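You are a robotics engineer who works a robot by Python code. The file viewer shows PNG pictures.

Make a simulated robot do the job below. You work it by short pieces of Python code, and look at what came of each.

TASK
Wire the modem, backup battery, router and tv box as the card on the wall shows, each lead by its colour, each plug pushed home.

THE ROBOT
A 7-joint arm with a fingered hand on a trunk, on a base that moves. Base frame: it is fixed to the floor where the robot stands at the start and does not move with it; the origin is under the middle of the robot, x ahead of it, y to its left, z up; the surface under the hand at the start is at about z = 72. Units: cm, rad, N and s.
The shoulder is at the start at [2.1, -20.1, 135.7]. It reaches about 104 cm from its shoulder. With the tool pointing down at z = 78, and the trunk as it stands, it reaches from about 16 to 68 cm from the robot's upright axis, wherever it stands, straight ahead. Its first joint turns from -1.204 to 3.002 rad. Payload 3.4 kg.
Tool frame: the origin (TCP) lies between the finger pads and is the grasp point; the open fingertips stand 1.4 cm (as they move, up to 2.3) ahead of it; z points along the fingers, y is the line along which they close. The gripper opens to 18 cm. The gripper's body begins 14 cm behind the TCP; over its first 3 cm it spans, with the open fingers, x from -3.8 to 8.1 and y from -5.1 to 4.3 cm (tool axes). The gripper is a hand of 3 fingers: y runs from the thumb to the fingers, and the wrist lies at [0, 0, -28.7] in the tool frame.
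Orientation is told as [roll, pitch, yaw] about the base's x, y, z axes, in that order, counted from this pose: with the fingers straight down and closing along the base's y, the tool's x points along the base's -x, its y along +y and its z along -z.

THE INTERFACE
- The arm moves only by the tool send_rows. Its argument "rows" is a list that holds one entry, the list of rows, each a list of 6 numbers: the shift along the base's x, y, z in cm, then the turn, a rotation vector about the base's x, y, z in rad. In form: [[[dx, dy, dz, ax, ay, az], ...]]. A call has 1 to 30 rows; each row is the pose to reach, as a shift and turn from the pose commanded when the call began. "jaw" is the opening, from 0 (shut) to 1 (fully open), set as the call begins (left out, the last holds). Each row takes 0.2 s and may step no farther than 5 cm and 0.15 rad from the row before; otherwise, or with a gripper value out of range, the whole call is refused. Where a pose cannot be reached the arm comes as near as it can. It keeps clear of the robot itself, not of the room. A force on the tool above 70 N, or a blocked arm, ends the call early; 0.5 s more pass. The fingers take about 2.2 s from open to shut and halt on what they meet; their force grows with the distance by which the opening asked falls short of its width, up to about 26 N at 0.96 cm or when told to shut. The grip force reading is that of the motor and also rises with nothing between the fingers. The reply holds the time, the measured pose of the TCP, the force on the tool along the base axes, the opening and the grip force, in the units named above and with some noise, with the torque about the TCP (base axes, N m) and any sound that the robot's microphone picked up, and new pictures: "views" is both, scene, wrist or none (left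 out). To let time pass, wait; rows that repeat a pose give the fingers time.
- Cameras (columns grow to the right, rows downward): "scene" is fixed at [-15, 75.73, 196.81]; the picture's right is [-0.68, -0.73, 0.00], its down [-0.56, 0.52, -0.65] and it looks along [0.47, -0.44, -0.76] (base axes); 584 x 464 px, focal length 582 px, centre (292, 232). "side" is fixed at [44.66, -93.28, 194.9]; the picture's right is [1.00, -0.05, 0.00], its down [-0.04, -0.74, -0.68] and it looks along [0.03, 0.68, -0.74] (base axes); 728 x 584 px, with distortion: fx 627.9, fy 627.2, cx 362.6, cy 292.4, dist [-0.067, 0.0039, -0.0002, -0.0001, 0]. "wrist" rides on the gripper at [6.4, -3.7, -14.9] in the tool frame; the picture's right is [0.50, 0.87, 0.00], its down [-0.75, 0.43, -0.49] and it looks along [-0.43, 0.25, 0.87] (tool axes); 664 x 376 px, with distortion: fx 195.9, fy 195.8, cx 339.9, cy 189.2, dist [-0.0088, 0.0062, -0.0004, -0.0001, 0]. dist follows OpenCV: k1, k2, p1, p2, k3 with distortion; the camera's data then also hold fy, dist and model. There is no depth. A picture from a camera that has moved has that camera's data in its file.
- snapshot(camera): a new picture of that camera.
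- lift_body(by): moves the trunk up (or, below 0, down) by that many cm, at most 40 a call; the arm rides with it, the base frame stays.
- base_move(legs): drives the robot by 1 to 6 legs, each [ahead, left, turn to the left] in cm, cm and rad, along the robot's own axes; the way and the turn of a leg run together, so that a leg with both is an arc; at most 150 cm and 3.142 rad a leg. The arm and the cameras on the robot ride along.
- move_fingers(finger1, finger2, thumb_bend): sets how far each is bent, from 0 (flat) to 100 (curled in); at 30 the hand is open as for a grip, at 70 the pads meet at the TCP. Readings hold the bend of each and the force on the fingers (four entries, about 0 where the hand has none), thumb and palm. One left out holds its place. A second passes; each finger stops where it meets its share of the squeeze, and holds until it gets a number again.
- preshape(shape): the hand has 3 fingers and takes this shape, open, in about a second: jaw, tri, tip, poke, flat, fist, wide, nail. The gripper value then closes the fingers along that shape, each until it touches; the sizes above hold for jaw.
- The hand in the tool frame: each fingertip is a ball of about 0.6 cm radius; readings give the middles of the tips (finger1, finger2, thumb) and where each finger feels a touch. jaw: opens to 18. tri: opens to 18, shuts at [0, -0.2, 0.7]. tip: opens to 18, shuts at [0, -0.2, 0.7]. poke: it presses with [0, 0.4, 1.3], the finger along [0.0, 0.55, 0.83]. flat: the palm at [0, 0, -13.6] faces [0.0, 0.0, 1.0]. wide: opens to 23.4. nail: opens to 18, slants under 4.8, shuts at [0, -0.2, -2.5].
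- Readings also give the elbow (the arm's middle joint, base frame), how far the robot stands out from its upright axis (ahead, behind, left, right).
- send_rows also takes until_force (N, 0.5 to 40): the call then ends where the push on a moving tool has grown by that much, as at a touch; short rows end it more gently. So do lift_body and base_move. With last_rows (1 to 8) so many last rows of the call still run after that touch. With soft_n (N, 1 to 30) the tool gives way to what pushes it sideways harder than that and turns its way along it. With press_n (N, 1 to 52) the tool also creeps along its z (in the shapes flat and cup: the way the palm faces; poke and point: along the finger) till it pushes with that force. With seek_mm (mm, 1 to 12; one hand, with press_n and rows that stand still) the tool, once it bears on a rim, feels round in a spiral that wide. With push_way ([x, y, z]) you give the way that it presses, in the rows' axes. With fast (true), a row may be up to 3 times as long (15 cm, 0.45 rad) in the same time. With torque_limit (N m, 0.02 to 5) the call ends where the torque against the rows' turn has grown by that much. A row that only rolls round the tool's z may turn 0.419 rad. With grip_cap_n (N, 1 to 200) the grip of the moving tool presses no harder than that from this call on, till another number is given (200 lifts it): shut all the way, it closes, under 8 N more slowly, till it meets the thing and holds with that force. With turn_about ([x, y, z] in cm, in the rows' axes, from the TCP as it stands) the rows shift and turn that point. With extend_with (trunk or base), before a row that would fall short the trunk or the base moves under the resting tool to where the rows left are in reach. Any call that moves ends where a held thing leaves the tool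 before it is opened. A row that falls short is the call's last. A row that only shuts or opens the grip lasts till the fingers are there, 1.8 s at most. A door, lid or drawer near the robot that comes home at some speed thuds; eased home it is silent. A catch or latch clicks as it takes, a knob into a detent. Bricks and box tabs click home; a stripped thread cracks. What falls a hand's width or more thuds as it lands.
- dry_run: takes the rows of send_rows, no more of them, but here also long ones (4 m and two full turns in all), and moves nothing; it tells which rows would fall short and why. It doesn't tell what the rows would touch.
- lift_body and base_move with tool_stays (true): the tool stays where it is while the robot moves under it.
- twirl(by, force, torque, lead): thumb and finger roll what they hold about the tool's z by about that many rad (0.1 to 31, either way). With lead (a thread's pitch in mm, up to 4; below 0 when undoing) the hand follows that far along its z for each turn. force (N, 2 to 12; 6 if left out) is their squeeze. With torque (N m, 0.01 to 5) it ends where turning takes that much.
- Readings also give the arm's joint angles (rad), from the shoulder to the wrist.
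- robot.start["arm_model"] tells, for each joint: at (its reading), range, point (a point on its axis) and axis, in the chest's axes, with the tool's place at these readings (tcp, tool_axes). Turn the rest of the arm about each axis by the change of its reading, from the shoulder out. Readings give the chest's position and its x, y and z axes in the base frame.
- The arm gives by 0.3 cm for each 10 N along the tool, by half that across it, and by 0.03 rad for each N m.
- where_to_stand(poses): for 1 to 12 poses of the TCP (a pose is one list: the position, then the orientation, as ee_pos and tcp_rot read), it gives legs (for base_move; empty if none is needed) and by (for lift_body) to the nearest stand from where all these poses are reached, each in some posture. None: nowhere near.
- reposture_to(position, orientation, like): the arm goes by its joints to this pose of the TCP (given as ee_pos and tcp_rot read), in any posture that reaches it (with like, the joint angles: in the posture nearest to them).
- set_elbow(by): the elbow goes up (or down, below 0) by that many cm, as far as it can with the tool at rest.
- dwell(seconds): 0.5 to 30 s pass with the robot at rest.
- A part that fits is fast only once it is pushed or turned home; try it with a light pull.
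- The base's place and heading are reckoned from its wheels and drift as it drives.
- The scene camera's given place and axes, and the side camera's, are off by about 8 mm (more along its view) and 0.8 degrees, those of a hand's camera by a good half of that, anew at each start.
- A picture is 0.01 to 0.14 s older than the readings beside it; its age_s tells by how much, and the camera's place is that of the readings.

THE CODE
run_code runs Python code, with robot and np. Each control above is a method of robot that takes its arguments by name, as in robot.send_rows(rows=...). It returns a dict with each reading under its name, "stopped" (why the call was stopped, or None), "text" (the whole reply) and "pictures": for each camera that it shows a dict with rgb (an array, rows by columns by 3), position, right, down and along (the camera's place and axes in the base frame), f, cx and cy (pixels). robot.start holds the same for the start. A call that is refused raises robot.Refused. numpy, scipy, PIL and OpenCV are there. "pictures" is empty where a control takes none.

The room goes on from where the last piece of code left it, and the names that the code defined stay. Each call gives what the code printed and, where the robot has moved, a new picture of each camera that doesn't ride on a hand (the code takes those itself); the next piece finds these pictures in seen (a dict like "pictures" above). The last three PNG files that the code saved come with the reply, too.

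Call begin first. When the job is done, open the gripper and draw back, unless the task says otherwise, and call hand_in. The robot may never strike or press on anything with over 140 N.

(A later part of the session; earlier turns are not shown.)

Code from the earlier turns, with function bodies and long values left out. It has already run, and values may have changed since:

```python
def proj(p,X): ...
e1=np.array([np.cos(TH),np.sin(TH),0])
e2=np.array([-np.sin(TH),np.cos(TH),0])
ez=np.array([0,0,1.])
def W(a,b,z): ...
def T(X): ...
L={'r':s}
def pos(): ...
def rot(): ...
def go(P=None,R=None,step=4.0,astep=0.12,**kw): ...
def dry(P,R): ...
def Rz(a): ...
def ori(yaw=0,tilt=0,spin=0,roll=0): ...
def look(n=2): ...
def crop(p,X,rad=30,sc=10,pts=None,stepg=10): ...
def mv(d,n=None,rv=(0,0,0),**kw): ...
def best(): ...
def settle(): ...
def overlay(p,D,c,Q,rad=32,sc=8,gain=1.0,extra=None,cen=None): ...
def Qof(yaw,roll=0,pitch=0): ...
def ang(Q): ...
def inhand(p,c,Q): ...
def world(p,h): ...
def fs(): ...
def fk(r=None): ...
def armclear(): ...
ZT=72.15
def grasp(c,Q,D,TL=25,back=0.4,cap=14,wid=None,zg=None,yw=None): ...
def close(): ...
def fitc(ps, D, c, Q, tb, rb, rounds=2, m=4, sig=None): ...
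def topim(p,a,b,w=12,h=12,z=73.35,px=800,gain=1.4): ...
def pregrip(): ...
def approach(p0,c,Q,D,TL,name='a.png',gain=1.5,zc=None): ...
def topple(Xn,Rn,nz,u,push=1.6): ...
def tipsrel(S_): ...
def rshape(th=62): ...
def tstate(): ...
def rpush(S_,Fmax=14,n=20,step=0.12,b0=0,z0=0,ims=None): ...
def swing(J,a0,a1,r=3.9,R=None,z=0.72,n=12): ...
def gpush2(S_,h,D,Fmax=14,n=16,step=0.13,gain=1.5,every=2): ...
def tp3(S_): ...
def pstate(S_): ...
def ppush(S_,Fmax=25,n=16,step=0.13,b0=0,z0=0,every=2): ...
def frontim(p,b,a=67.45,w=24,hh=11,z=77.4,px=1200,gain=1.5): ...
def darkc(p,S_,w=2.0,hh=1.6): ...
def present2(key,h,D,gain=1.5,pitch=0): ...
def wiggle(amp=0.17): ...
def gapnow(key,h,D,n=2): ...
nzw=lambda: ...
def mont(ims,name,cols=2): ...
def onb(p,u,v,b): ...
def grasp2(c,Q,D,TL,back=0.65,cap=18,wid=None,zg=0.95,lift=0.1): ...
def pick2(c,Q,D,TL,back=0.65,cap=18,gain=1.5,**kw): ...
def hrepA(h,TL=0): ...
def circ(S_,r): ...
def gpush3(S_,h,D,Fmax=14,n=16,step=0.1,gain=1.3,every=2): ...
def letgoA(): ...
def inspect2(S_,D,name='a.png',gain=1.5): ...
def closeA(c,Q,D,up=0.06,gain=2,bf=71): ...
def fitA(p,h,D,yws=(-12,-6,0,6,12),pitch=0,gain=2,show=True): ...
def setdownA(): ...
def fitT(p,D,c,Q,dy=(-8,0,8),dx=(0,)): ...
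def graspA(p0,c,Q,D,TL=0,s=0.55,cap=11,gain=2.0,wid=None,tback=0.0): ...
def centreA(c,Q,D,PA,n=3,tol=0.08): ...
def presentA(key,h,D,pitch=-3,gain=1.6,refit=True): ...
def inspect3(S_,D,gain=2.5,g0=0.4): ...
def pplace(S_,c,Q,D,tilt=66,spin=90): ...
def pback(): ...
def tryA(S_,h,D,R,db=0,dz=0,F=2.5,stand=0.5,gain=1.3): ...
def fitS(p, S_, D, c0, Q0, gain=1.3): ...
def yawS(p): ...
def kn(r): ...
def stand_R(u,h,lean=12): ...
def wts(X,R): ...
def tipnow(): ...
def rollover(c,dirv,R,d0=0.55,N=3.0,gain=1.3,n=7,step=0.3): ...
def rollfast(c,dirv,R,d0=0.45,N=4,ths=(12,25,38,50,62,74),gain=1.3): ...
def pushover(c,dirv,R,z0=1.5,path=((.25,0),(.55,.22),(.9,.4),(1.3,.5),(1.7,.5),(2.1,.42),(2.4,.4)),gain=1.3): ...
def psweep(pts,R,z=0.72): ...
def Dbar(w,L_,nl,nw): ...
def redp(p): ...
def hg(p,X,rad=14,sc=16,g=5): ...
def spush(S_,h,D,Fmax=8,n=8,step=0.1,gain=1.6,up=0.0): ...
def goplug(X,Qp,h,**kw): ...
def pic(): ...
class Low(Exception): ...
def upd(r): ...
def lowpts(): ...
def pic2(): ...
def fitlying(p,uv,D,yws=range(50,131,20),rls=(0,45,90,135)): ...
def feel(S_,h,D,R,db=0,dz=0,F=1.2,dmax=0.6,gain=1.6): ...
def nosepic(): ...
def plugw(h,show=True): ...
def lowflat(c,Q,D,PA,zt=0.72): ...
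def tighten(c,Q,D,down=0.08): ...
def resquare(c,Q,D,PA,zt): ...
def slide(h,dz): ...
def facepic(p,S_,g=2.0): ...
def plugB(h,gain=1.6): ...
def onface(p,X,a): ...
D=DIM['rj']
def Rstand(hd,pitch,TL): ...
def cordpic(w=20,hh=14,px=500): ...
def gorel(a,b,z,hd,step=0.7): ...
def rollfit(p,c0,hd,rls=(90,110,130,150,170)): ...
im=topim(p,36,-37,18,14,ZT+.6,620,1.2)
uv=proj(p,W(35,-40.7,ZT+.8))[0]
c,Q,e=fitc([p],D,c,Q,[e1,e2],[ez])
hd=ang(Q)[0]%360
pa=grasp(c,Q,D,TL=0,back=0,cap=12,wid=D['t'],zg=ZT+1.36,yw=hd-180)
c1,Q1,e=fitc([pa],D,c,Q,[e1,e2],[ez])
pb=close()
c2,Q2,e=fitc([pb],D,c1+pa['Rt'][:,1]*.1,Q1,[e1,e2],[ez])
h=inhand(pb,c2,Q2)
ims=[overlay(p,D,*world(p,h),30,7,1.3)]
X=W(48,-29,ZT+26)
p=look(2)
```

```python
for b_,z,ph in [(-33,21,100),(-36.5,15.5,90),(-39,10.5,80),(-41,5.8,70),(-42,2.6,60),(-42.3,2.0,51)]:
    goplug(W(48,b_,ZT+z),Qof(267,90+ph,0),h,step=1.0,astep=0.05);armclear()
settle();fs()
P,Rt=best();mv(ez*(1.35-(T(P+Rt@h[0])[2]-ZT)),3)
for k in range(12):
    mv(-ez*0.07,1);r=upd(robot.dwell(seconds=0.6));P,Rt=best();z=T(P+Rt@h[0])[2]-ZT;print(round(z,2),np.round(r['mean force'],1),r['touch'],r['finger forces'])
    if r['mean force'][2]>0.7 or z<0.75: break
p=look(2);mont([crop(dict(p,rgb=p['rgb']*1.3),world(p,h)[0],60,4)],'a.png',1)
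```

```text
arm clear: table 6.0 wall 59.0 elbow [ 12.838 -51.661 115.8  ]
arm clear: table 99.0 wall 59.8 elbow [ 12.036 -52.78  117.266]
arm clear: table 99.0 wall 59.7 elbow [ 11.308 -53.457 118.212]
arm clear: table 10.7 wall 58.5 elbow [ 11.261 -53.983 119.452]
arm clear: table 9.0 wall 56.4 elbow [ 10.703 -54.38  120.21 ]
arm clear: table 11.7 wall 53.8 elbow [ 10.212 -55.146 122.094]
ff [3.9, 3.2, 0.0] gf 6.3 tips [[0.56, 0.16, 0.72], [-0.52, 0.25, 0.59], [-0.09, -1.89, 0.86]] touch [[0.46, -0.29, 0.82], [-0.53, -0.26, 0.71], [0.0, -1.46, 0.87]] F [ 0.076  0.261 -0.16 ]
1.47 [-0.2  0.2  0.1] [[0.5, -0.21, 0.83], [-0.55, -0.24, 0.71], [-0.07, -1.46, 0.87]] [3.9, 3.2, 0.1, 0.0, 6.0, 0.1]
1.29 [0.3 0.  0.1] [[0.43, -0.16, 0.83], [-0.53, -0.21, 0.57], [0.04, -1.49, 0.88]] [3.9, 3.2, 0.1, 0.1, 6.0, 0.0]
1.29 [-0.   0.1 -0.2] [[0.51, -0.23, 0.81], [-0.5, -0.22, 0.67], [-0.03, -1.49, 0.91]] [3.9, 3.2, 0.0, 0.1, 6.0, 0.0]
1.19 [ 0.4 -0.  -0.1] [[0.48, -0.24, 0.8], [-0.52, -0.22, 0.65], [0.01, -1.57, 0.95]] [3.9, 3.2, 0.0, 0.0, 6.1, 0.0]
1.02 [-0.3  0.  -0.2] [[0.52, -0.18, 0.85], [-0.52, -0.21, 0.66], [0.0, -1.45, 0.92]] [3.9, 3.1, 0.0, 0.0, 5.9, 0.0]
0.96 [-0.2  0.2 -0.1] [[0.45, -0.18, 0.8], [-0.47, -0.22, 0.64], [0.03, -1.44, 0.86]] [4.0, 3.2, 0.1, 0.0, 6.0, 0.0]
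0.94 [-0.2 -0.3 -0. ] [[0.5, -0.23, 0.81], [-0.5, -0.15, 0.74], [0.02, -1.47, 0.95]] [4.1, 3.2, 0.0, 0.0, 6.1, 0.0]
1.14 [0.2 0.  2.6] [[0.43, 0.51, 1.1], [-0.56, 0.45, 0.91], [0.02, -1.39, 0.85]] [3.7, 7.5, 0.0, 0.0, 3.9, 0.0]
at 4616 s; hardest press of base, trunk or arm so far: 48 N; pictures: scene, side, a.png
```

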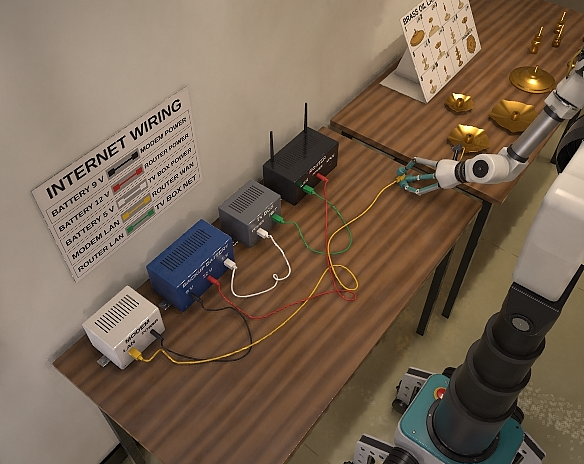

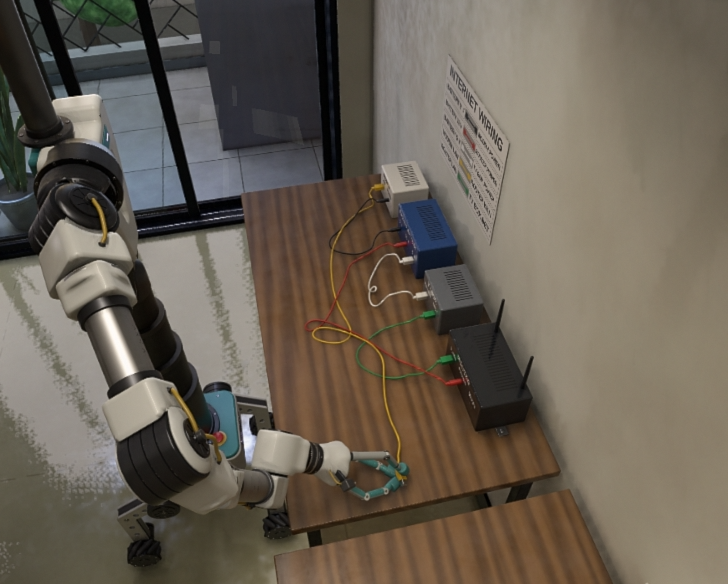

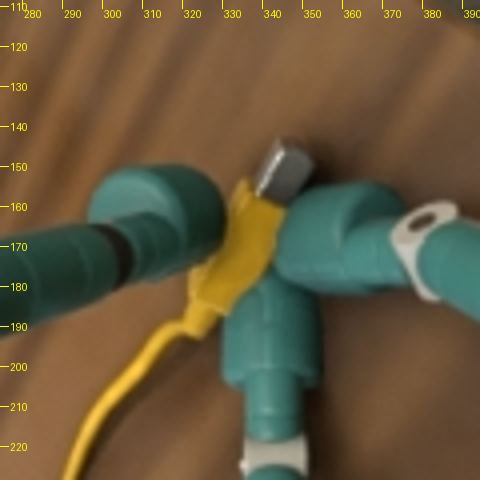

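```python
c=world(p,h)[0];ims=[]
for tb in (65.4,64.6,64.0,63.6):
    upd(robot.move_fingers(thumb_bend=tb));settle();fs();print(tb,L['r']['finger forces'])
    if L['r']['finger forces'][4]<0.35: break
p=look(2);ims.append(crop(dict(p,rgb=p['rgb']*1.3),c,30,6))
u=rot()[:,2].copy();u[2]=0;u/=np.linalg.norm(u)
for k in range(4):
    mv(-u*0.3,2);settle();fs();p=look(2);ims.append(crop(dict(p,rgb=p['rgb']*1.3),c,30,6))
mont(ims,'a.png',3)
```

```text
ff [0.0, 4.9, 0.0] gf 2.8 tips [[0.61, 0.28, 0.72], [-0.48, 0.24, 0.89], [0.0, -2.06, 0.92]] touch [None, [-0.35, 0.41, 1.15], [-0.01, -1.55, 0.82]] F [-0.322  0.309  3.96 ]
65.4 [0.0, 4.9, 0.0, 0.0, 1.4, 0.0]
ff [0.1, 4.7, 0.1] gf 2.9 tips [[0.61, 0.28, 0.72], [-0.48, 0.24, 0.89], [0.04, -2.26, 0.73]] touch [None, [-0.35, 0.38, 1.12], [-0.07, -1.63, 0.71]] F [-0.463  0.08   3.36 ]
64.6 [0.1, 4.7, 0.1, 0.1, 1.2, 0.0]
ff [5.2, 3.8, 0.1] gf 5.1 tips [[0.49, 0.24, 0.78], [-0.54, 0.25, 0.92], [-0.02, -2.08, 0.55]] touch [[0.27, 0.33, 1.18], [-0.29, 0.35, 1.14], [0.0, -1.62, 0.65]] F [-1.052 -0.214  4.95 ]
64.0 [5.2, 3.8, 0.1, 0.0, 1.5, 0.0]
ff [3.2, 2.2, 0.0] gf 2.3 tips [[0.62, 0.45, 0.59], [-0.45, 0.17, 0.78], [-0.05, -2.24, 0.8]] touch [[0.57, 0.76, 0.95], [-0.21, 0.38, 1.24], None] F [-0.234  0.112  4.35 ]
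63.6 [3.2, 2.2, 0.0, 0.0, 0.3, 0.0]
ff [4.4, 3.2, 0.1] gf 4.0 tips [[0.48, 0.23, 0.81], [-0.5, 0.2, 0.83], [-0.08, -2.1, 0.78]] touch [[0.29, 0.38, 1.18], [-0.2, 0.34, 1.21], [0.03, -1.59, 0.81]] F [ 2.012 -0.277  3.93 ]
ff [4.6, 3.3, 0.1] gf 4.6 tips [[0.48, 0.23, 0.81], [-0.5, 0.2, 0.83], [-0.08, -2.1, 0.78]] touch [[0.36, 0.34, 1.26], [-0.37, 0.3, 1.23], [0.04, -1.59, 0.82]] F [ 2.072 -0.693  4.63 ]
ff [4.7, 3.5, 0.0] gf 4.3 tips [[0.48, 0.23, 0.81], [-0.5, 0.2, 0.83], [-0.08, -2.1, 0.78]] touch [[0.25, 0.42, 1.2], [-0.35, 0.33, 1.23], [0.01, -1.56, 0.73]] F [1.394 0.196 4.6  ]
ff [4.6, 3.4, 0.1] gf 4.6 tips [[0.48, 0.23, 0.81], [-0.5, 0.2, 0.83], [-0.08, -2.1, 0.78]] touch [[0.28, 0.4, 1.25], [-0.3, 0.32, 1.17], [0.01, -1.64, 0.87]] F [ 1.123 -0.194  4.12 ]
at 4635 s; hardest press of base, trunk or arm so far: 48 N; pictures: scene, side, a.png
```

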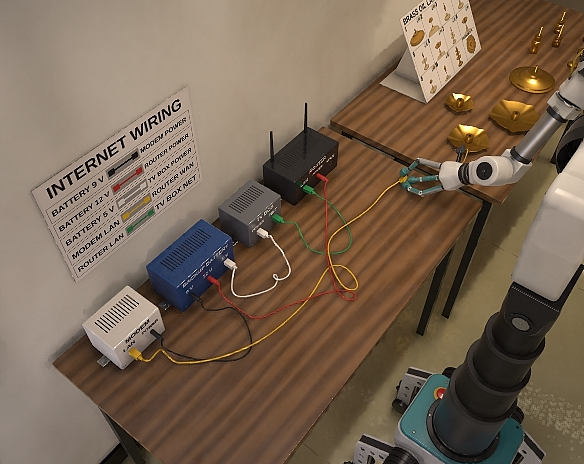

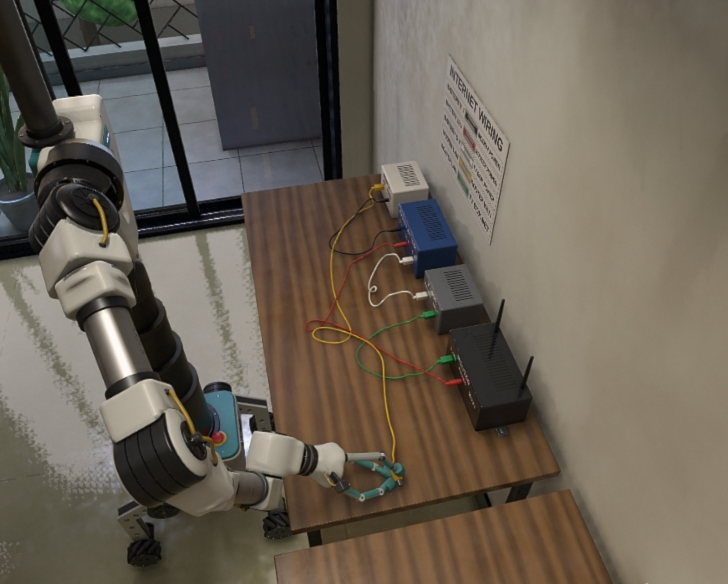

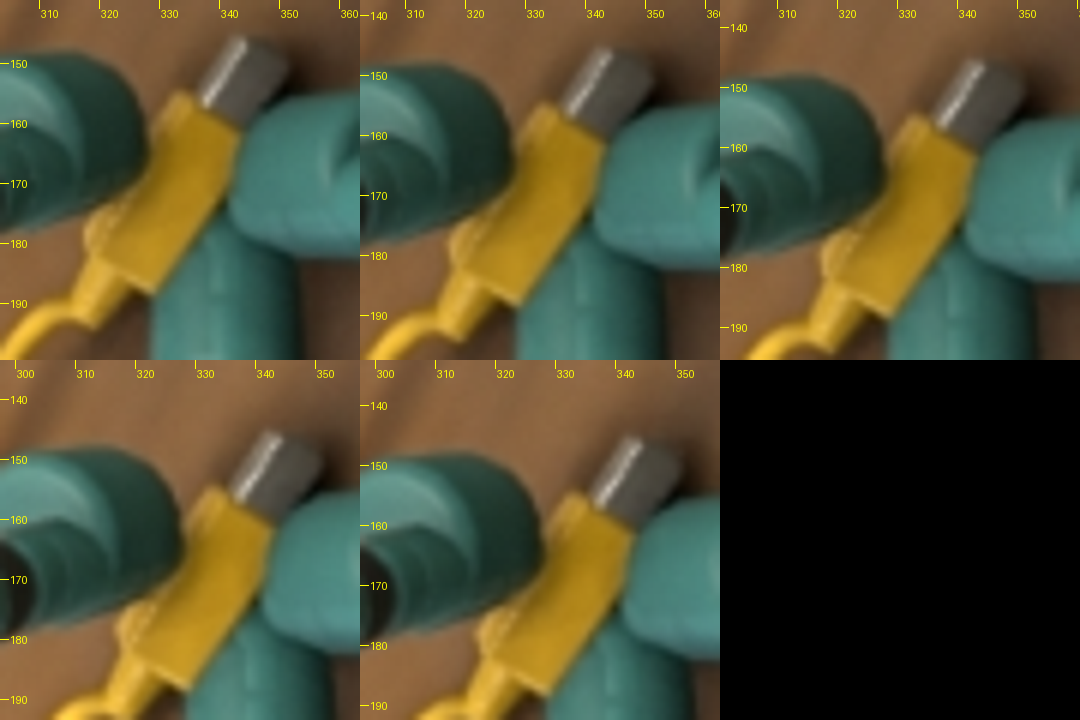

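```python
ims=[]
for tb in (63.0,62.5,62.0):
    upd(robot.move_fingers(thumb_bend=tb));settle();settle();fs();print(tb,L['r']['finger forces'])
    if L['r']['finger forces'][4]<0.25: break
p=look(2);ims.append(crop(dict(p,rgb=p['rgb']*1.3),c-u*1.2,30,6))
for k in range(3):
    mv(-u*0.3,2);settle();fs();p=look(2);ims.append(crop(dict(p,rgb=p['rgb']*1.3),c-u*1.2,30,6))
mont(ims,'a.png',2)
```

```text
ff [0.1, 0.1, 0.0] gf 0.0 tips [[0.32, 0.25, 0.78], [-0.67, 0.03, 0.93], [0.02, -2.43, 0.77]] touch None F [-0.593 -0.496  3.98 ]
63.0 [0.1, 0.1, 0.0, 0.1, 0.0, 0.1]
ff [0.0, 2.3, 0.0] gf 1.0 tips [[0.64, 0.15, 0.72], [-0.55, 0.12, 0.79], [-0.01, -2.16, 0.79]] touch [None, [-0.32, 0.39, 1.06], None] F [ 1.219 -0.403  2.44 ]
ff [0.0, 2.1, 0.0] gf 1.5 tips [[0.64, 0.15, 0.72], [-0.55, 0.12, 0.79], [-0.01, -2.16, 0.79]] touch [None, [-0.4, 0.45, 1.21], None] F [0.526 0.579 1.95 ]
ff [0.0, 1.5, 0.1] gf 0.9 tips [[0.59, 0.37, 0.65], [-0.51, 0.23, 0.76], [-0.01, -2.16, 0.79]] touch [None, [-0.06, 0.41, 1.17], None] F [0.009 0.11  0.75 ]
at 4645 s; hardest press of base, trunk or arm so far: 48 N; pictures: scene, side, a.png
```

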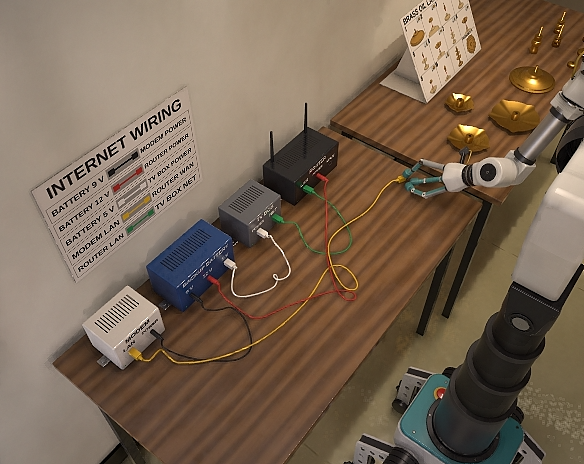

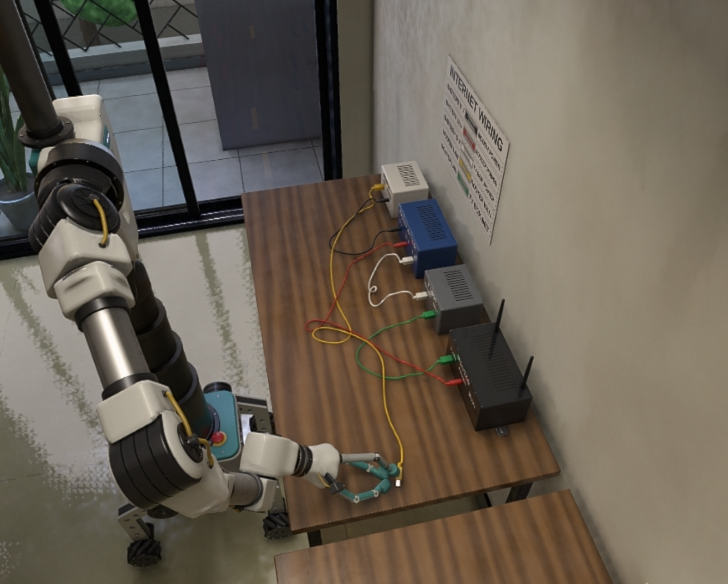

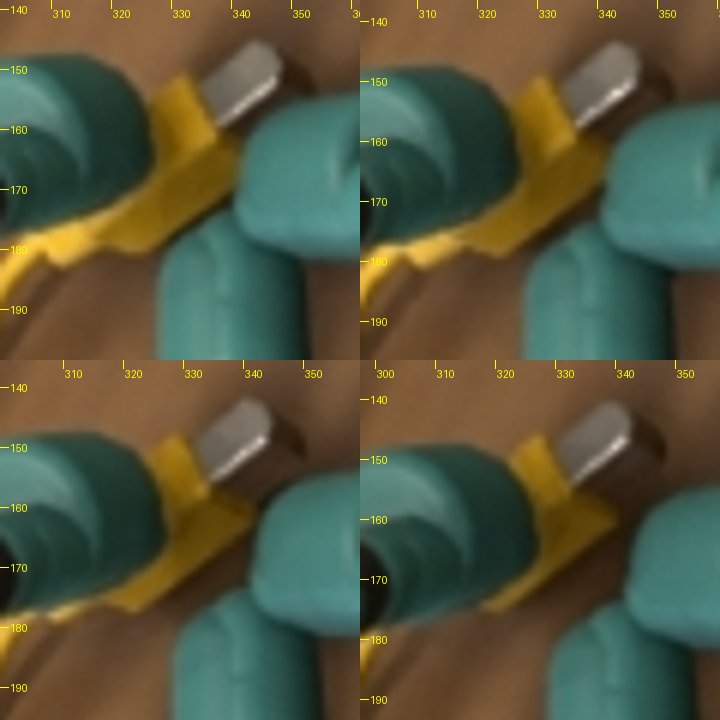

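```python
mv(ez*1.5-u*0.3,3);mv(ez*4,4)
go(W(46.5,-41,81),ori(65,0,0),step=1.5,astep=0.09);pregrip();go(W(46.5,-42,77.5),ori(65,0,0));p=look(4);armclear()
uv=proj(p,W(47,-42,ZT+.8))[0]
c,Q=fitlying(p,uv,D,yws=(235,245,255),rls=(90,))
c,Q,e=fitc([p],D,np.r_[c[:2],ZT+.775],Qof(ang(Q)[0],90,0),[e1,e2],[ez]);hd=ang(Q)[0]%360;print(T(c),hd,e)
mont([overlay(p,D,c,Q,34,7,1.2),topim(p,47,-37,18,14,ZT+.6,620,1.2)],'a.png',2)
```

```text
arm clear: table 29.3 wall 31.4 elbow [ 18.941 -52.993 128.201]
14.6 [ 47.166 -41.736  72.95 ] [-103.109   16.662  125.712]
26.7 [ 47.661 -41.771  72.95 ] [-112.341   23.311  170.211]
29.9 [ 46.635 -41.828  72.95 ] [-109.824   12.433  101.769]
[ 47.692 -41.85   72.925] 252.8846890390052 18.544382074510743
at 4653 s; hardest press of base, trunk or arm so far: 48 N; pictures: scene, side, a.png
```

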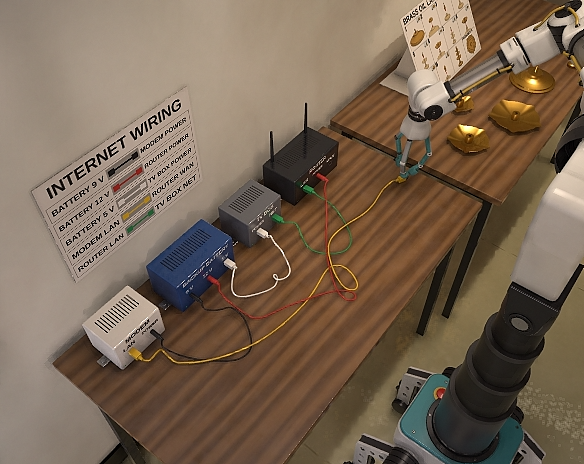

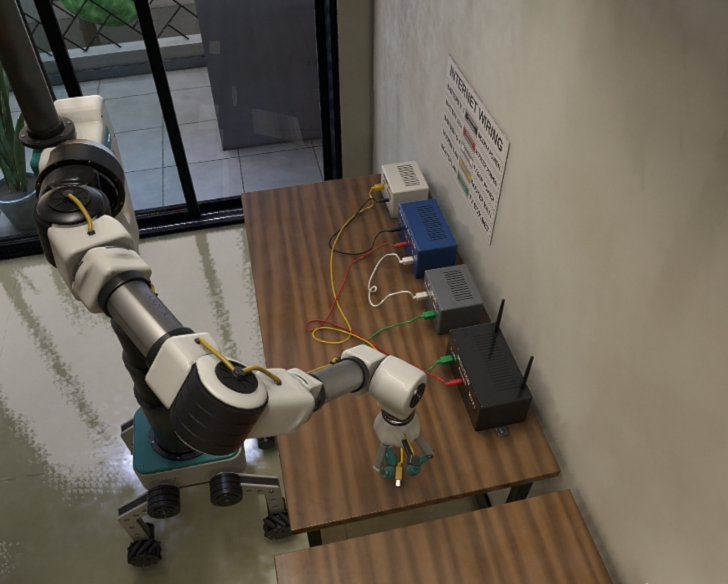

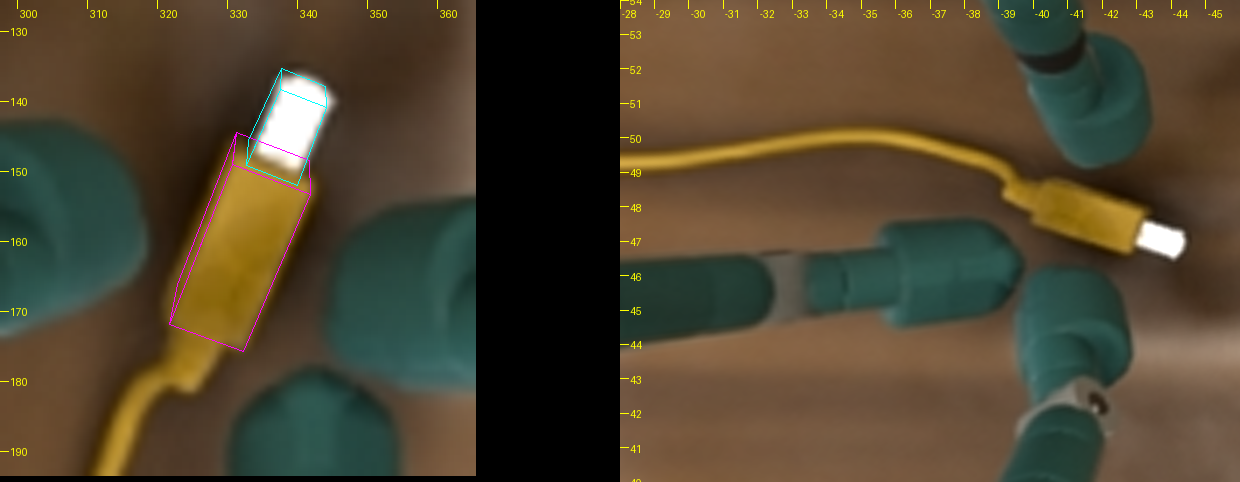

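```python
pa=grasp(c,Q,D,TL=0,back=0,cap=10,wid=D['t'],zg=ZT+1.28,yw=hd-180)
c1,Q1,e=fitc([pa],D,c,Q,[e1,e2],[ez]);print(inhand(pa,c1,Q1)[0])
pb=close();c2,Q2,e=fitc([pb],D,c1+pa['Rt'][:,1]*.1,Q1,[e1,e2],[ez]);h=inhand(pb,c2,Q2);print(h[0],ang(Q2))
h=(h[0],Rz(np.radians(0))@h[1])
mv(ez*1.0,5);X=W(47.7,-42.2,ZT+1.9);HD=260
for rl in (112,133):
    goplug(X,Qof(HD,rl,0),h,step=0.6,astep=0.07)
settle();fs();armclear()
P,Rt=best();mv(ez*(1.35-(T(P+Rt@h[0])[2]-ZT)),3)
for k in range(12):
    mv(-ez*0.06,1);r=upd(robot.dwell(seconds=0.6));P,Rt=best();z=T(P+Rt@h[0])[2]-ZT;print(round(z,2),np.round(r['mean force'],1),r['touch'],r['finger forces'])
    if r['mean force'][2]>0.6 or z<0.8: break
p=look(2);mont([crop(dict(p,rgb=p['rgb']*1.3),world(p,h)[0],34,7)],'a.png',1)
```

```text
at grasp [-0.049  0.012  0.058]
ff [0.0, 0.0, 0.0] gf 0.0 tips [[0.7, 0.44, 0.79], [-0.81, 0.55, 0.75], [-0.02, -3.08, 0.83]] touch None F [-0.107  0.201  0.06 ]
[ 0.071 -0.915  1.283]
ff [3.5, 3.3, 0.0] gf 6.6 tips [[0.64, 0.24, 0.52], [-0.57, 0.19, 0.69], [0.01, -2.0, 0.97]] touch [[0.45, -0.17, 0.78], [-0.55, -0.19, 0.74], [0.02, -1.59, 0.91]] F [-0.098  0.078  0.22 ]
[ 0.238 -0.869  1.293] [-107.222    0.      90.   ]
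ff [3.4, 3.2, 0.0] gf 6.6 tips [[0.64, 0.24, 0.52], [-0.57, 0.19, 0.69], [0.01, -2.0, 0.97]] touch [[0.52, -0.19, 0.74], [-0.46, -0.25, 0.82], [0.06, -1.6, 0.85]] F [-0.071  0.002 -0.3  ]
arm clear: table 14.1 wall 50.8 elbow [  9.648 -55.135 122.051]
1.49 [-0.2 -0.1 -0.3] [[0.53, -0.22, 0.8], [-0.51, -0.22, 0.78], [-0.01, -1.63, 0.86]] [3.5, 3.2, 0.0, 0.0, 5.7, 0.1]
1.31 [ 0.5  0.1 -0.3] [[0.47, -0.15, 0.86], [-0.52, -0.26, 0.78], [0.1, -1.6, 0.88]] [3.4, 3.2, 0.0, 0.1, 5.9, 0.0]
1.27 [ 0.1 -0.2 -0.3] [[0.55, -0.17, 0.84], [-0.49, -0.23, 0.78], [0.02, -1.64, 0.89]] [3.4, 3.2, 0.0, 0.0, 5.8, 0.0]
1.14 [-0.   0.1  0.1] [[0.46, -0.2, 0.83], [-0.48, -0.24, 0.86], [0.02, -1.57, 0.89]] [3.4, 3.1, 0.0, 0.0, 5.9, 0.0]
1.07 [ 0.   0.2 -0.1] [[0.49, -0.19, 0.79], [-0.48, -0.24, 0.84], [0.04, -1.62, 0.9]] [3.4, 3.3, 0.0, 0.1, 5.8, 0.0]
1.01 [ 0.2 -0.1  0. ] [[0.52, -0.26, 0.79], [-0.48, -0.23, 0.76], [0.02, -1.51, 0.92]] [3.4, 3.2, 0.0, 0.1, 5.8, 0.0]
1.01 [-0.2 -0.   0.2] [[0.43, -0.18, 0.79], [-0.47, -0.26, 0.88], [0.01, -1.62, 0.88]] [3.4, 3.1, 0.1, 0.0, 5.8, 0.0]
1.01 [-0.5 -0.2  0.1] [[0.56, -0.17, 0.83], [-0.39, -0.19, 0.79], [0.0, -1.6, 0.95]] [3.4, 3.3, 0.1, 0.1, 5.9, 0.1]
0.96 [-0.3  0.5  0.8] [[0.57, -0.14, 0.67], [-0.53, -0.13, 0.83], [-0.01, -1.69, 0.91]] [3.4, 3.1, 0.1, 0.0, 6.1, 0.1]
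at 4682 s; hardest press of base, trunk or arm so far: 48 N; pictures: scene, side, a.png
```

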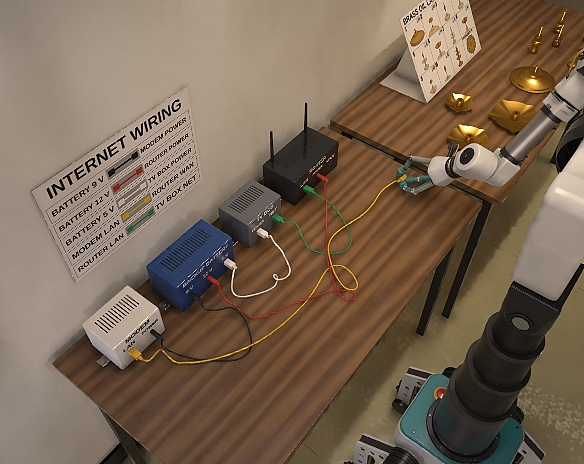

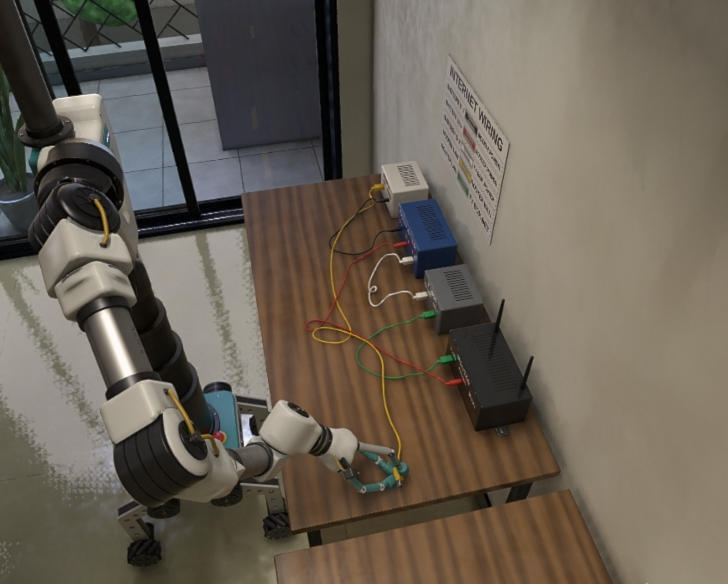

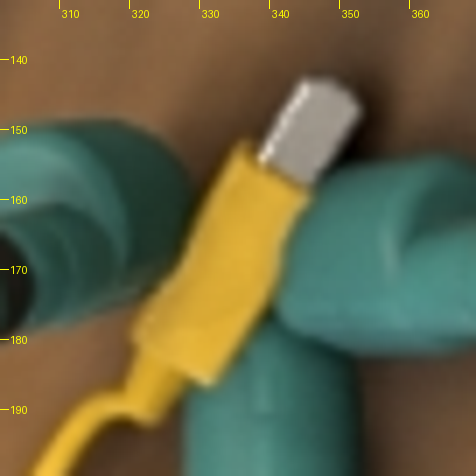

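```python
c=world(p,h)[0];ims=[]
u=rot()[:,2].copy();u[2]=0;u/=np.linalg.norm(u)
def tipsw():
    settle();P,Rt=best();t=[P+Rt@np.array(x) for x in L['r']['fingertips']];print('  s,z of f1,f2,thumb',[(round(float(-(x-c)@u),2),round(float(x[2]-ZT),2)) for x in t],L['r']['finger forces']);return t
tipsw()
for tb in (65.0,64.3,63.7,63.2):
    upd(robot.move_fingers(thumb_bend=tb));tipsw()
    if L['r']['finger forces'][4]<0.35: break
p=look(2);ims.append(crop(dict(p,rgb=p['rgb']*1.3),c,30,6))
for k in range(2):
    mv(-u*0.3,2);tipsw();p=look(2);ims.append(crop(dict(p,rgb=p['rgb']*1.3),c,30,6))
mont(ims,'a.png',3)
```

```text
s,z of f1,f2,thumb [(1.34, 0.78), (1.19, 0.68), (-0.61, 1.97)] [3.4, 3.1, 0.0, 0.1, 6.0, 0.0]
  s,z of f1,f2,thumb [(1.17, 0.52), (1.17, 0.52), (-0.8, 2.34)] [2.3, 3.6, 0.1, 0.1, 0.2, 0.0]
  s,z of f1,f2,thumb [(1.39, 0.58), (1.39, 0.58), (-0.57, 2.41)] [2.3, 3.1, 0.0, 0.0, 0.2, 0.0]
  s,z of f1,f2,thumb [(1.65, 0.53), (1.65, 0.53), (-0.31, 2.36)] [2.3, 2.9, 0.1, 0.1, 0.1, 0.0]
at 4690 s; hardest press of base, trunk or arm so far: 48 N; pictures: scene, side, a.png
```

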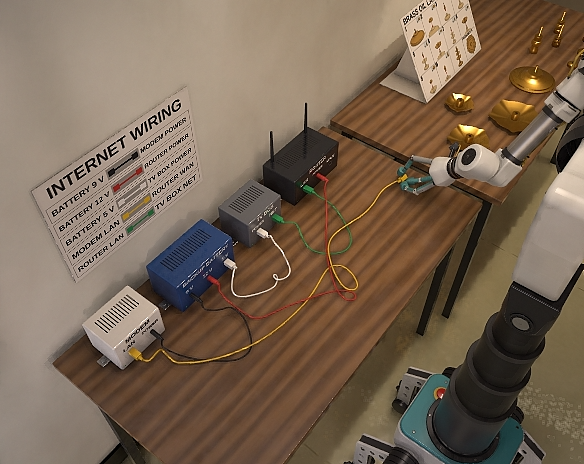

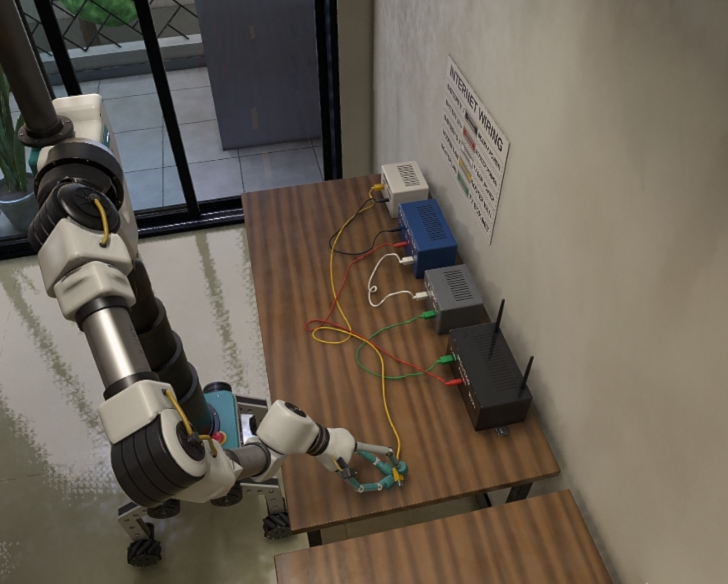

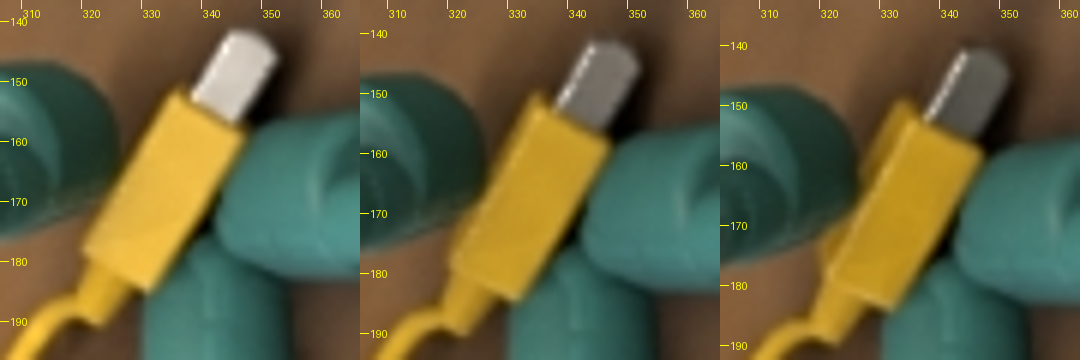

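```python
ims=[];ax_=Qof(HD)[:,0]
for k in range(6):
    P,Rt=best();ft=np.mean(L['r']['fingertips'][:2],0)
    mv(-u*0.33+ez*(0.03 if k==0 else 0),3,rv=-ax_*np.radians(3.0),turn_about=list(map(float,Rt@ft)));tipsw();p=look(2);ims.append(crop(dict(p,rgb=p['rgb']*1.3),c-u*.7,30,6))
    if L['r']['finger forces'][4]>1.2: break
mont(ims,'a.png',3)
```

```text
s,z of f1,f2,thumb [(1.98, 0.57), (1.98, 0.57), (-0.07, 2.29)] [2.5, 3.3, 0.1, 0.1, 0.1, 0.0]
** EXTRA {'stopped in row 3': 'the held thing left the tool; the commanded pose is now the measured one'}
  s,z of f1,f2,thumb [(2.51, 0.56), (2.43, 0.64), (0.34, 1.96)] [0.0, 1.2, 0.1, 0.0, 0.0, 0.1]
at 4697 s; hardest press of base, trunk or arm so far: 48 N; pictures: scene, side, a.png
```

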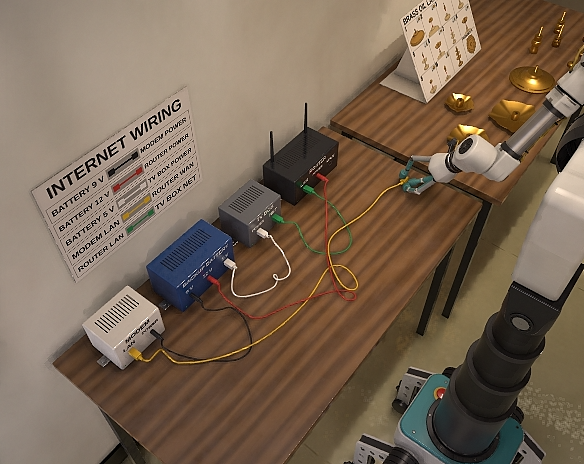

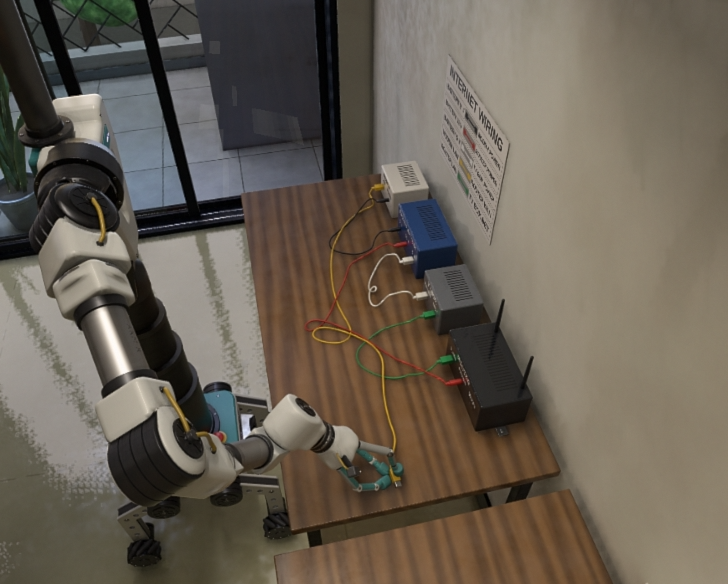

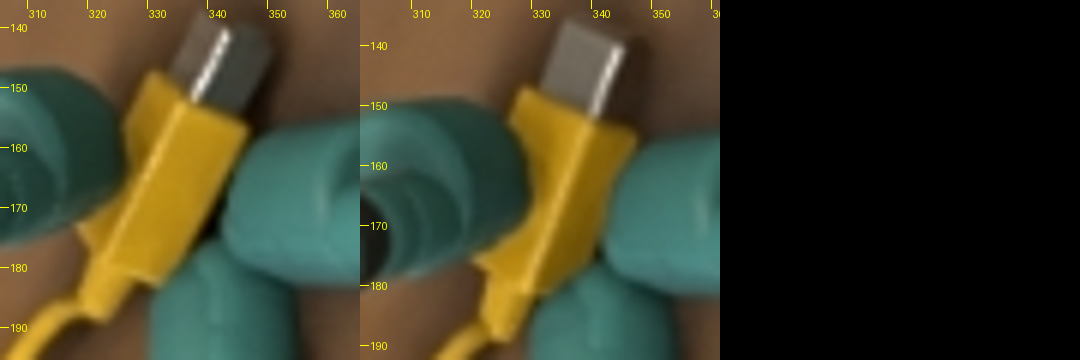

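```python
tipsw();fs();p=look(4);c_,Q_=rollfit(p,c-u*0.9-ez*.3,265,rls=(150,165,180));ims=[overlay(p,D,c_,Q_,30,7,1.3)]
for k in range(3):
    if L['r']['finger forces'][4]>1.5: break
    P,Rt=best();ft=np.mean(L['r']['fingertips'][:2],0)
    mv(-u*0.25,3,rv=-ax_*np.radians(2.5),turn_about=list(map(float,Rt@ft)));tipsw();p=look(2);ims.append(crop(dict(p,rgb=p['rgb']*1.3),c-u*.7,30,7))
mont(ims,'a.png',2)
```

```text
s,z of f1,f2,thumb [(2.45, 0.69), (2.4, 0.76), (0.57, 1.96)] [0.1, 2.0, 0.0, 0.0, 0.3, 0.0]
ff [0.1, 2.0, 0.0] gf 1.3 tips [[0.54, 0.27, 0.7], [-0.49, 0.19, 0.68], [-0.06, -1.99, 0.83]] touch [None, [-0.25, 0.41, 1.19], [-0.05, -1.66, 1.21]] F [-0.347  0.344  1.3  ]
[(np.float64(16.0), array([-87.,   7., 175.])), (np.float64(16.1), array([-85.,  10., 177.])), (np.float64(16.2), array([-85.,  10., 176.]))]
  s,z of f1,f2,thumb [(2.57, 0.64), (2.72, 0.66), (0.65, 1.78)] [0.0, 0.1, 0.0, 0.1, 3.4, 0.1]
  s,z of f1,f2,thumb [(3.1, 0.6), (2.95, 0.55), (1.41, 1.64)] [0.0, 1.8, 0.0, 0.0, 0.5, 0.1]
  s,z of f1,f2,thumb [(3.27, 0.68), (3.28, 0.68), (1.41, 1.7)] [0.0, 0.0, 0.0, 0.0, 0.5, 0.0]
at 4709 s; hardest press of base, trunk or arm so far: 48 N; pictures: scene, side, a.png
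```

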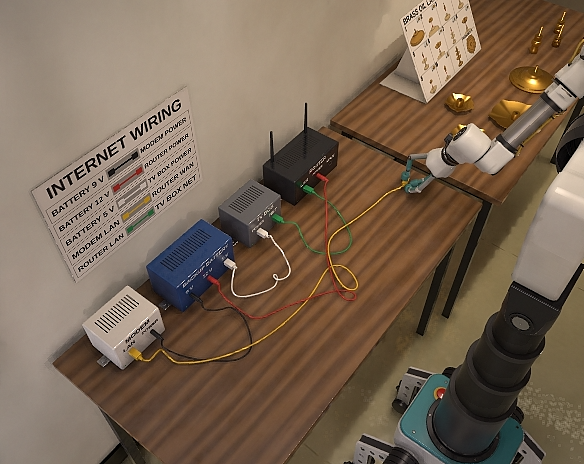

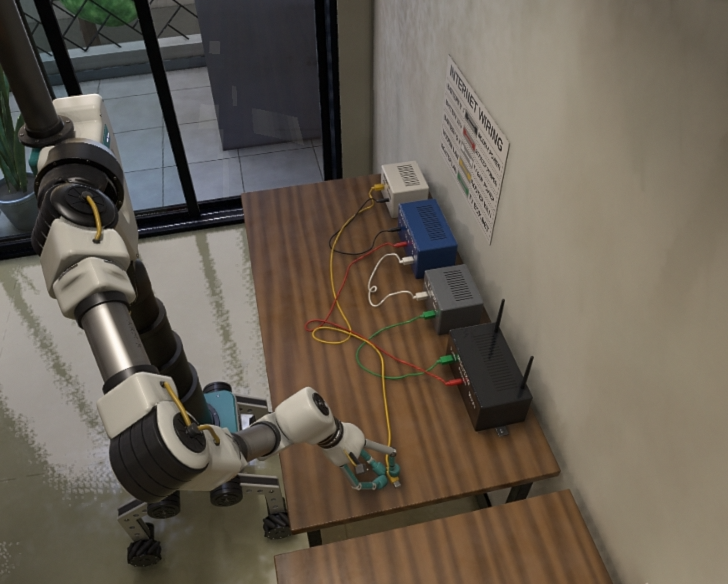

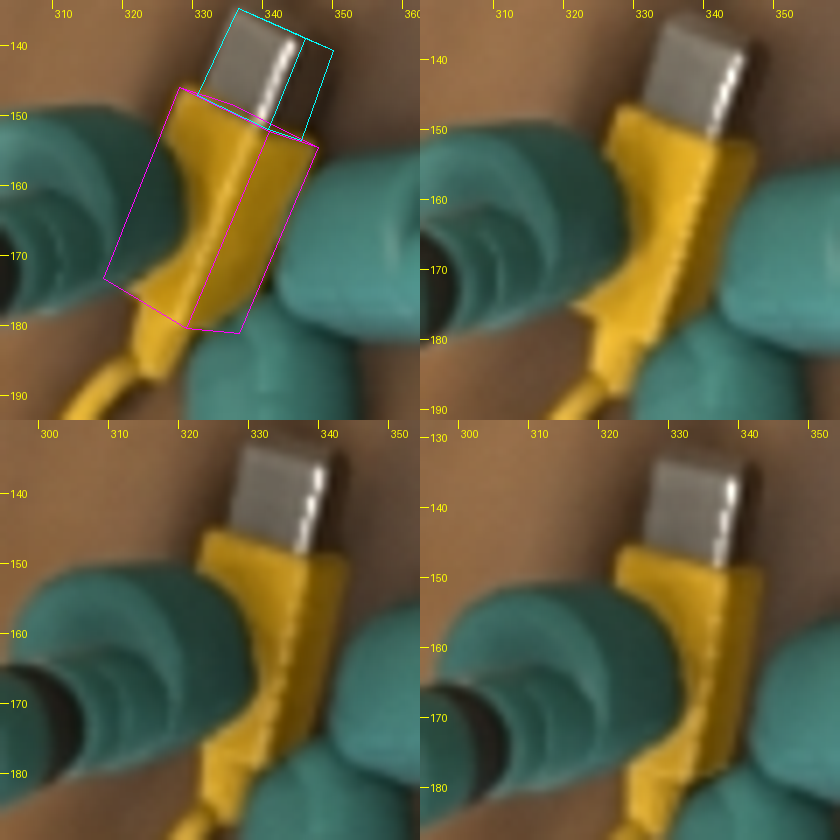

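```python
upd(robot.dwell(seconds=3));ims=[]
for dz in (0.2,0.3,0.5,1.5):
    mv(ez*dz,3);tipsw();p=look(2);ims.append(crop(dict(p,rgb=p['rgb']*1.3),c-u*1.2,30,7))
mont(ims,'a.png',2)
```

```text
s,z of f1,f2,thumb [(3.34, 0.87), (3.35, 0.86), (1.54, 1.84)] [0.0, 0.1, 0.0, 0.0, 0.0, 0.0]
  s,z of f1,f2,thumb [(3.25, 1.22), (3.26, 1.21), (1.45, 2.18)] [0.0, 0.0, 0.0, 0.1, 0.1, 0.0]
  s,z of f1,f2,thumb [(3.39, 1.68), (3.4, 1.68), (1.59, 2.65)] [0.1, 0.0, 0.0, 0.1, 0.1, 0.1]
  s,z of f1,f2,thumb [(3.24, 3.16), (3.25, 3.16), (1.45, 4.13)] [0.0, 0.0, 0.0, 0.0, 0.1, 0.0]
at 4722 s; hardest press of base, trunk or arm so far: 48 N; pictures: scene, side, a.png
```

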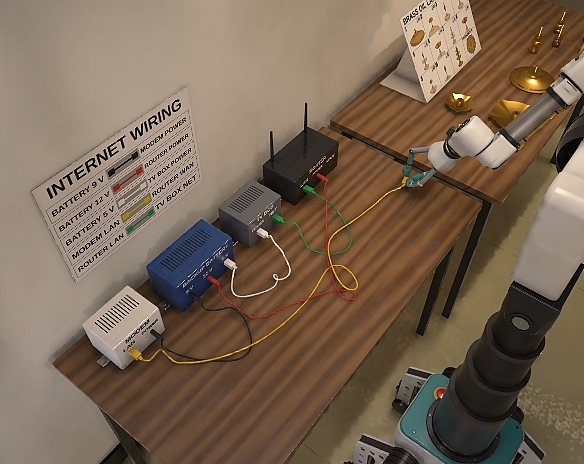

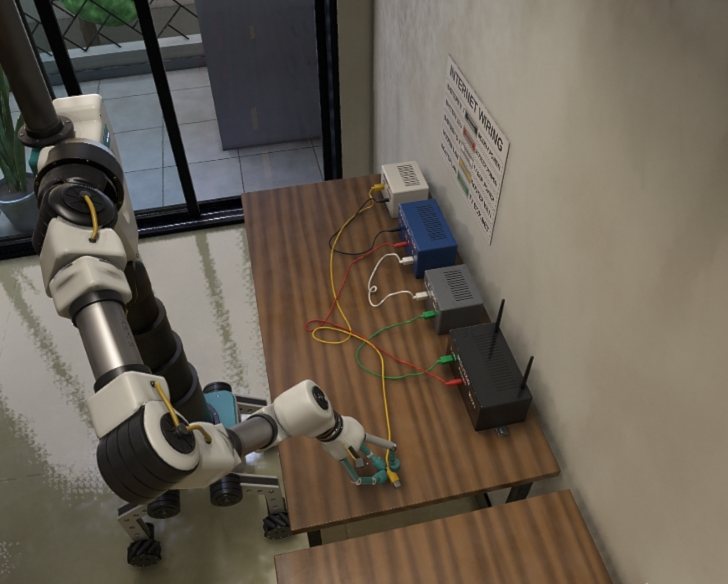

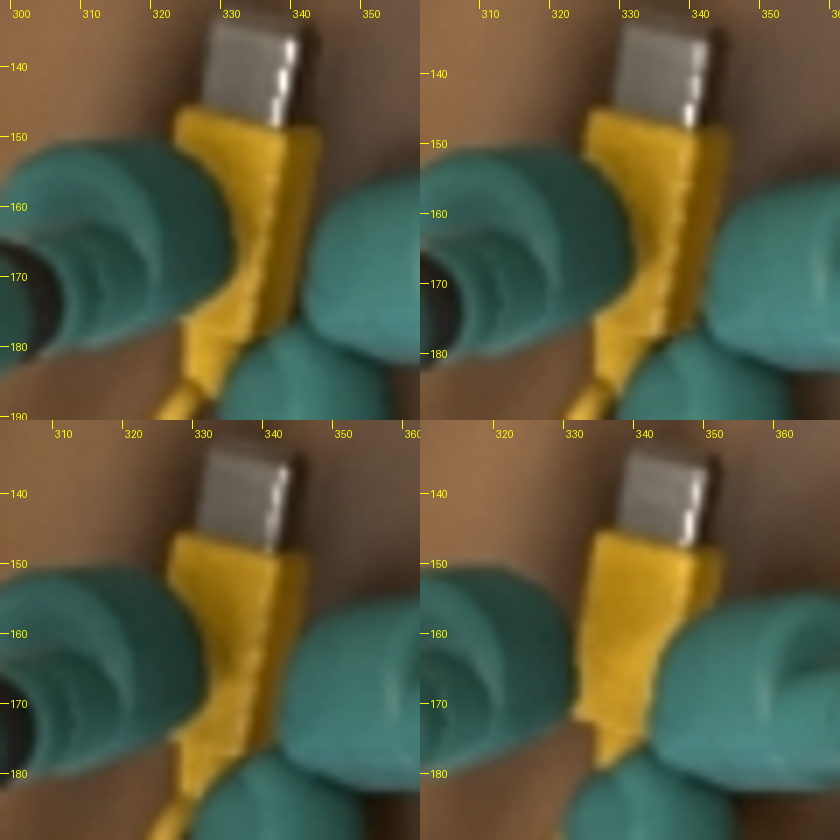

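```python
mv(ez*4,4);go(W(46,-42,82),ori(40,0,0),step=1.5,astep=0.09);go(W(46,-42,81),ori(-30,0,0),astep=0.11);pregrip();go(W(47.3,-42.5,78),ori(-80,5,0),astep=0.11);p=look(4)
uv=proj(p,W(46.3,-42,ZT+.6))[0]
c,Q=fitlying(p,uv,D,yws=(270,280,290),rls=(0,))
ims=[overlay(p,D,c,Q,34,6,1.2)]
TL=23;c1,Q1,im=approach(p,c,Qof(ang(Q)[0]),D,TL,gain=1.3);print(L['r']['joint angles'])
mont(ims+im[1:],'a.png',2)
```

```text
6.7 [ 46.372 -41.998  72.75 ] [-78.428  -1.388   0.139]
6.7 [ 46.369 -42.003  72.75 ] [-78.464  -2.024   0.205]
6.7 [ 46.372 -41.998  72.75 ] [-78.385  -1.713  -0.125]
turned 2 q7 0.705
arm clear: table 24.0 wall 33.1 elbow [ 21.132 -50.09  122.598]
first [ 46.372 -41.998  72.75 ] [-78.368   0.      0.   ] near [ 46.385 -41.885  72.75 ] [-78.482   0.      0.   ] 9.5
[1.178, 0.998, -1.937, 1.834, 0.813, -1.286, 0.932]
at 4739 s; hardest press of base, trunk or arm so far: 48 N; pictures: scene, side, a.png
```

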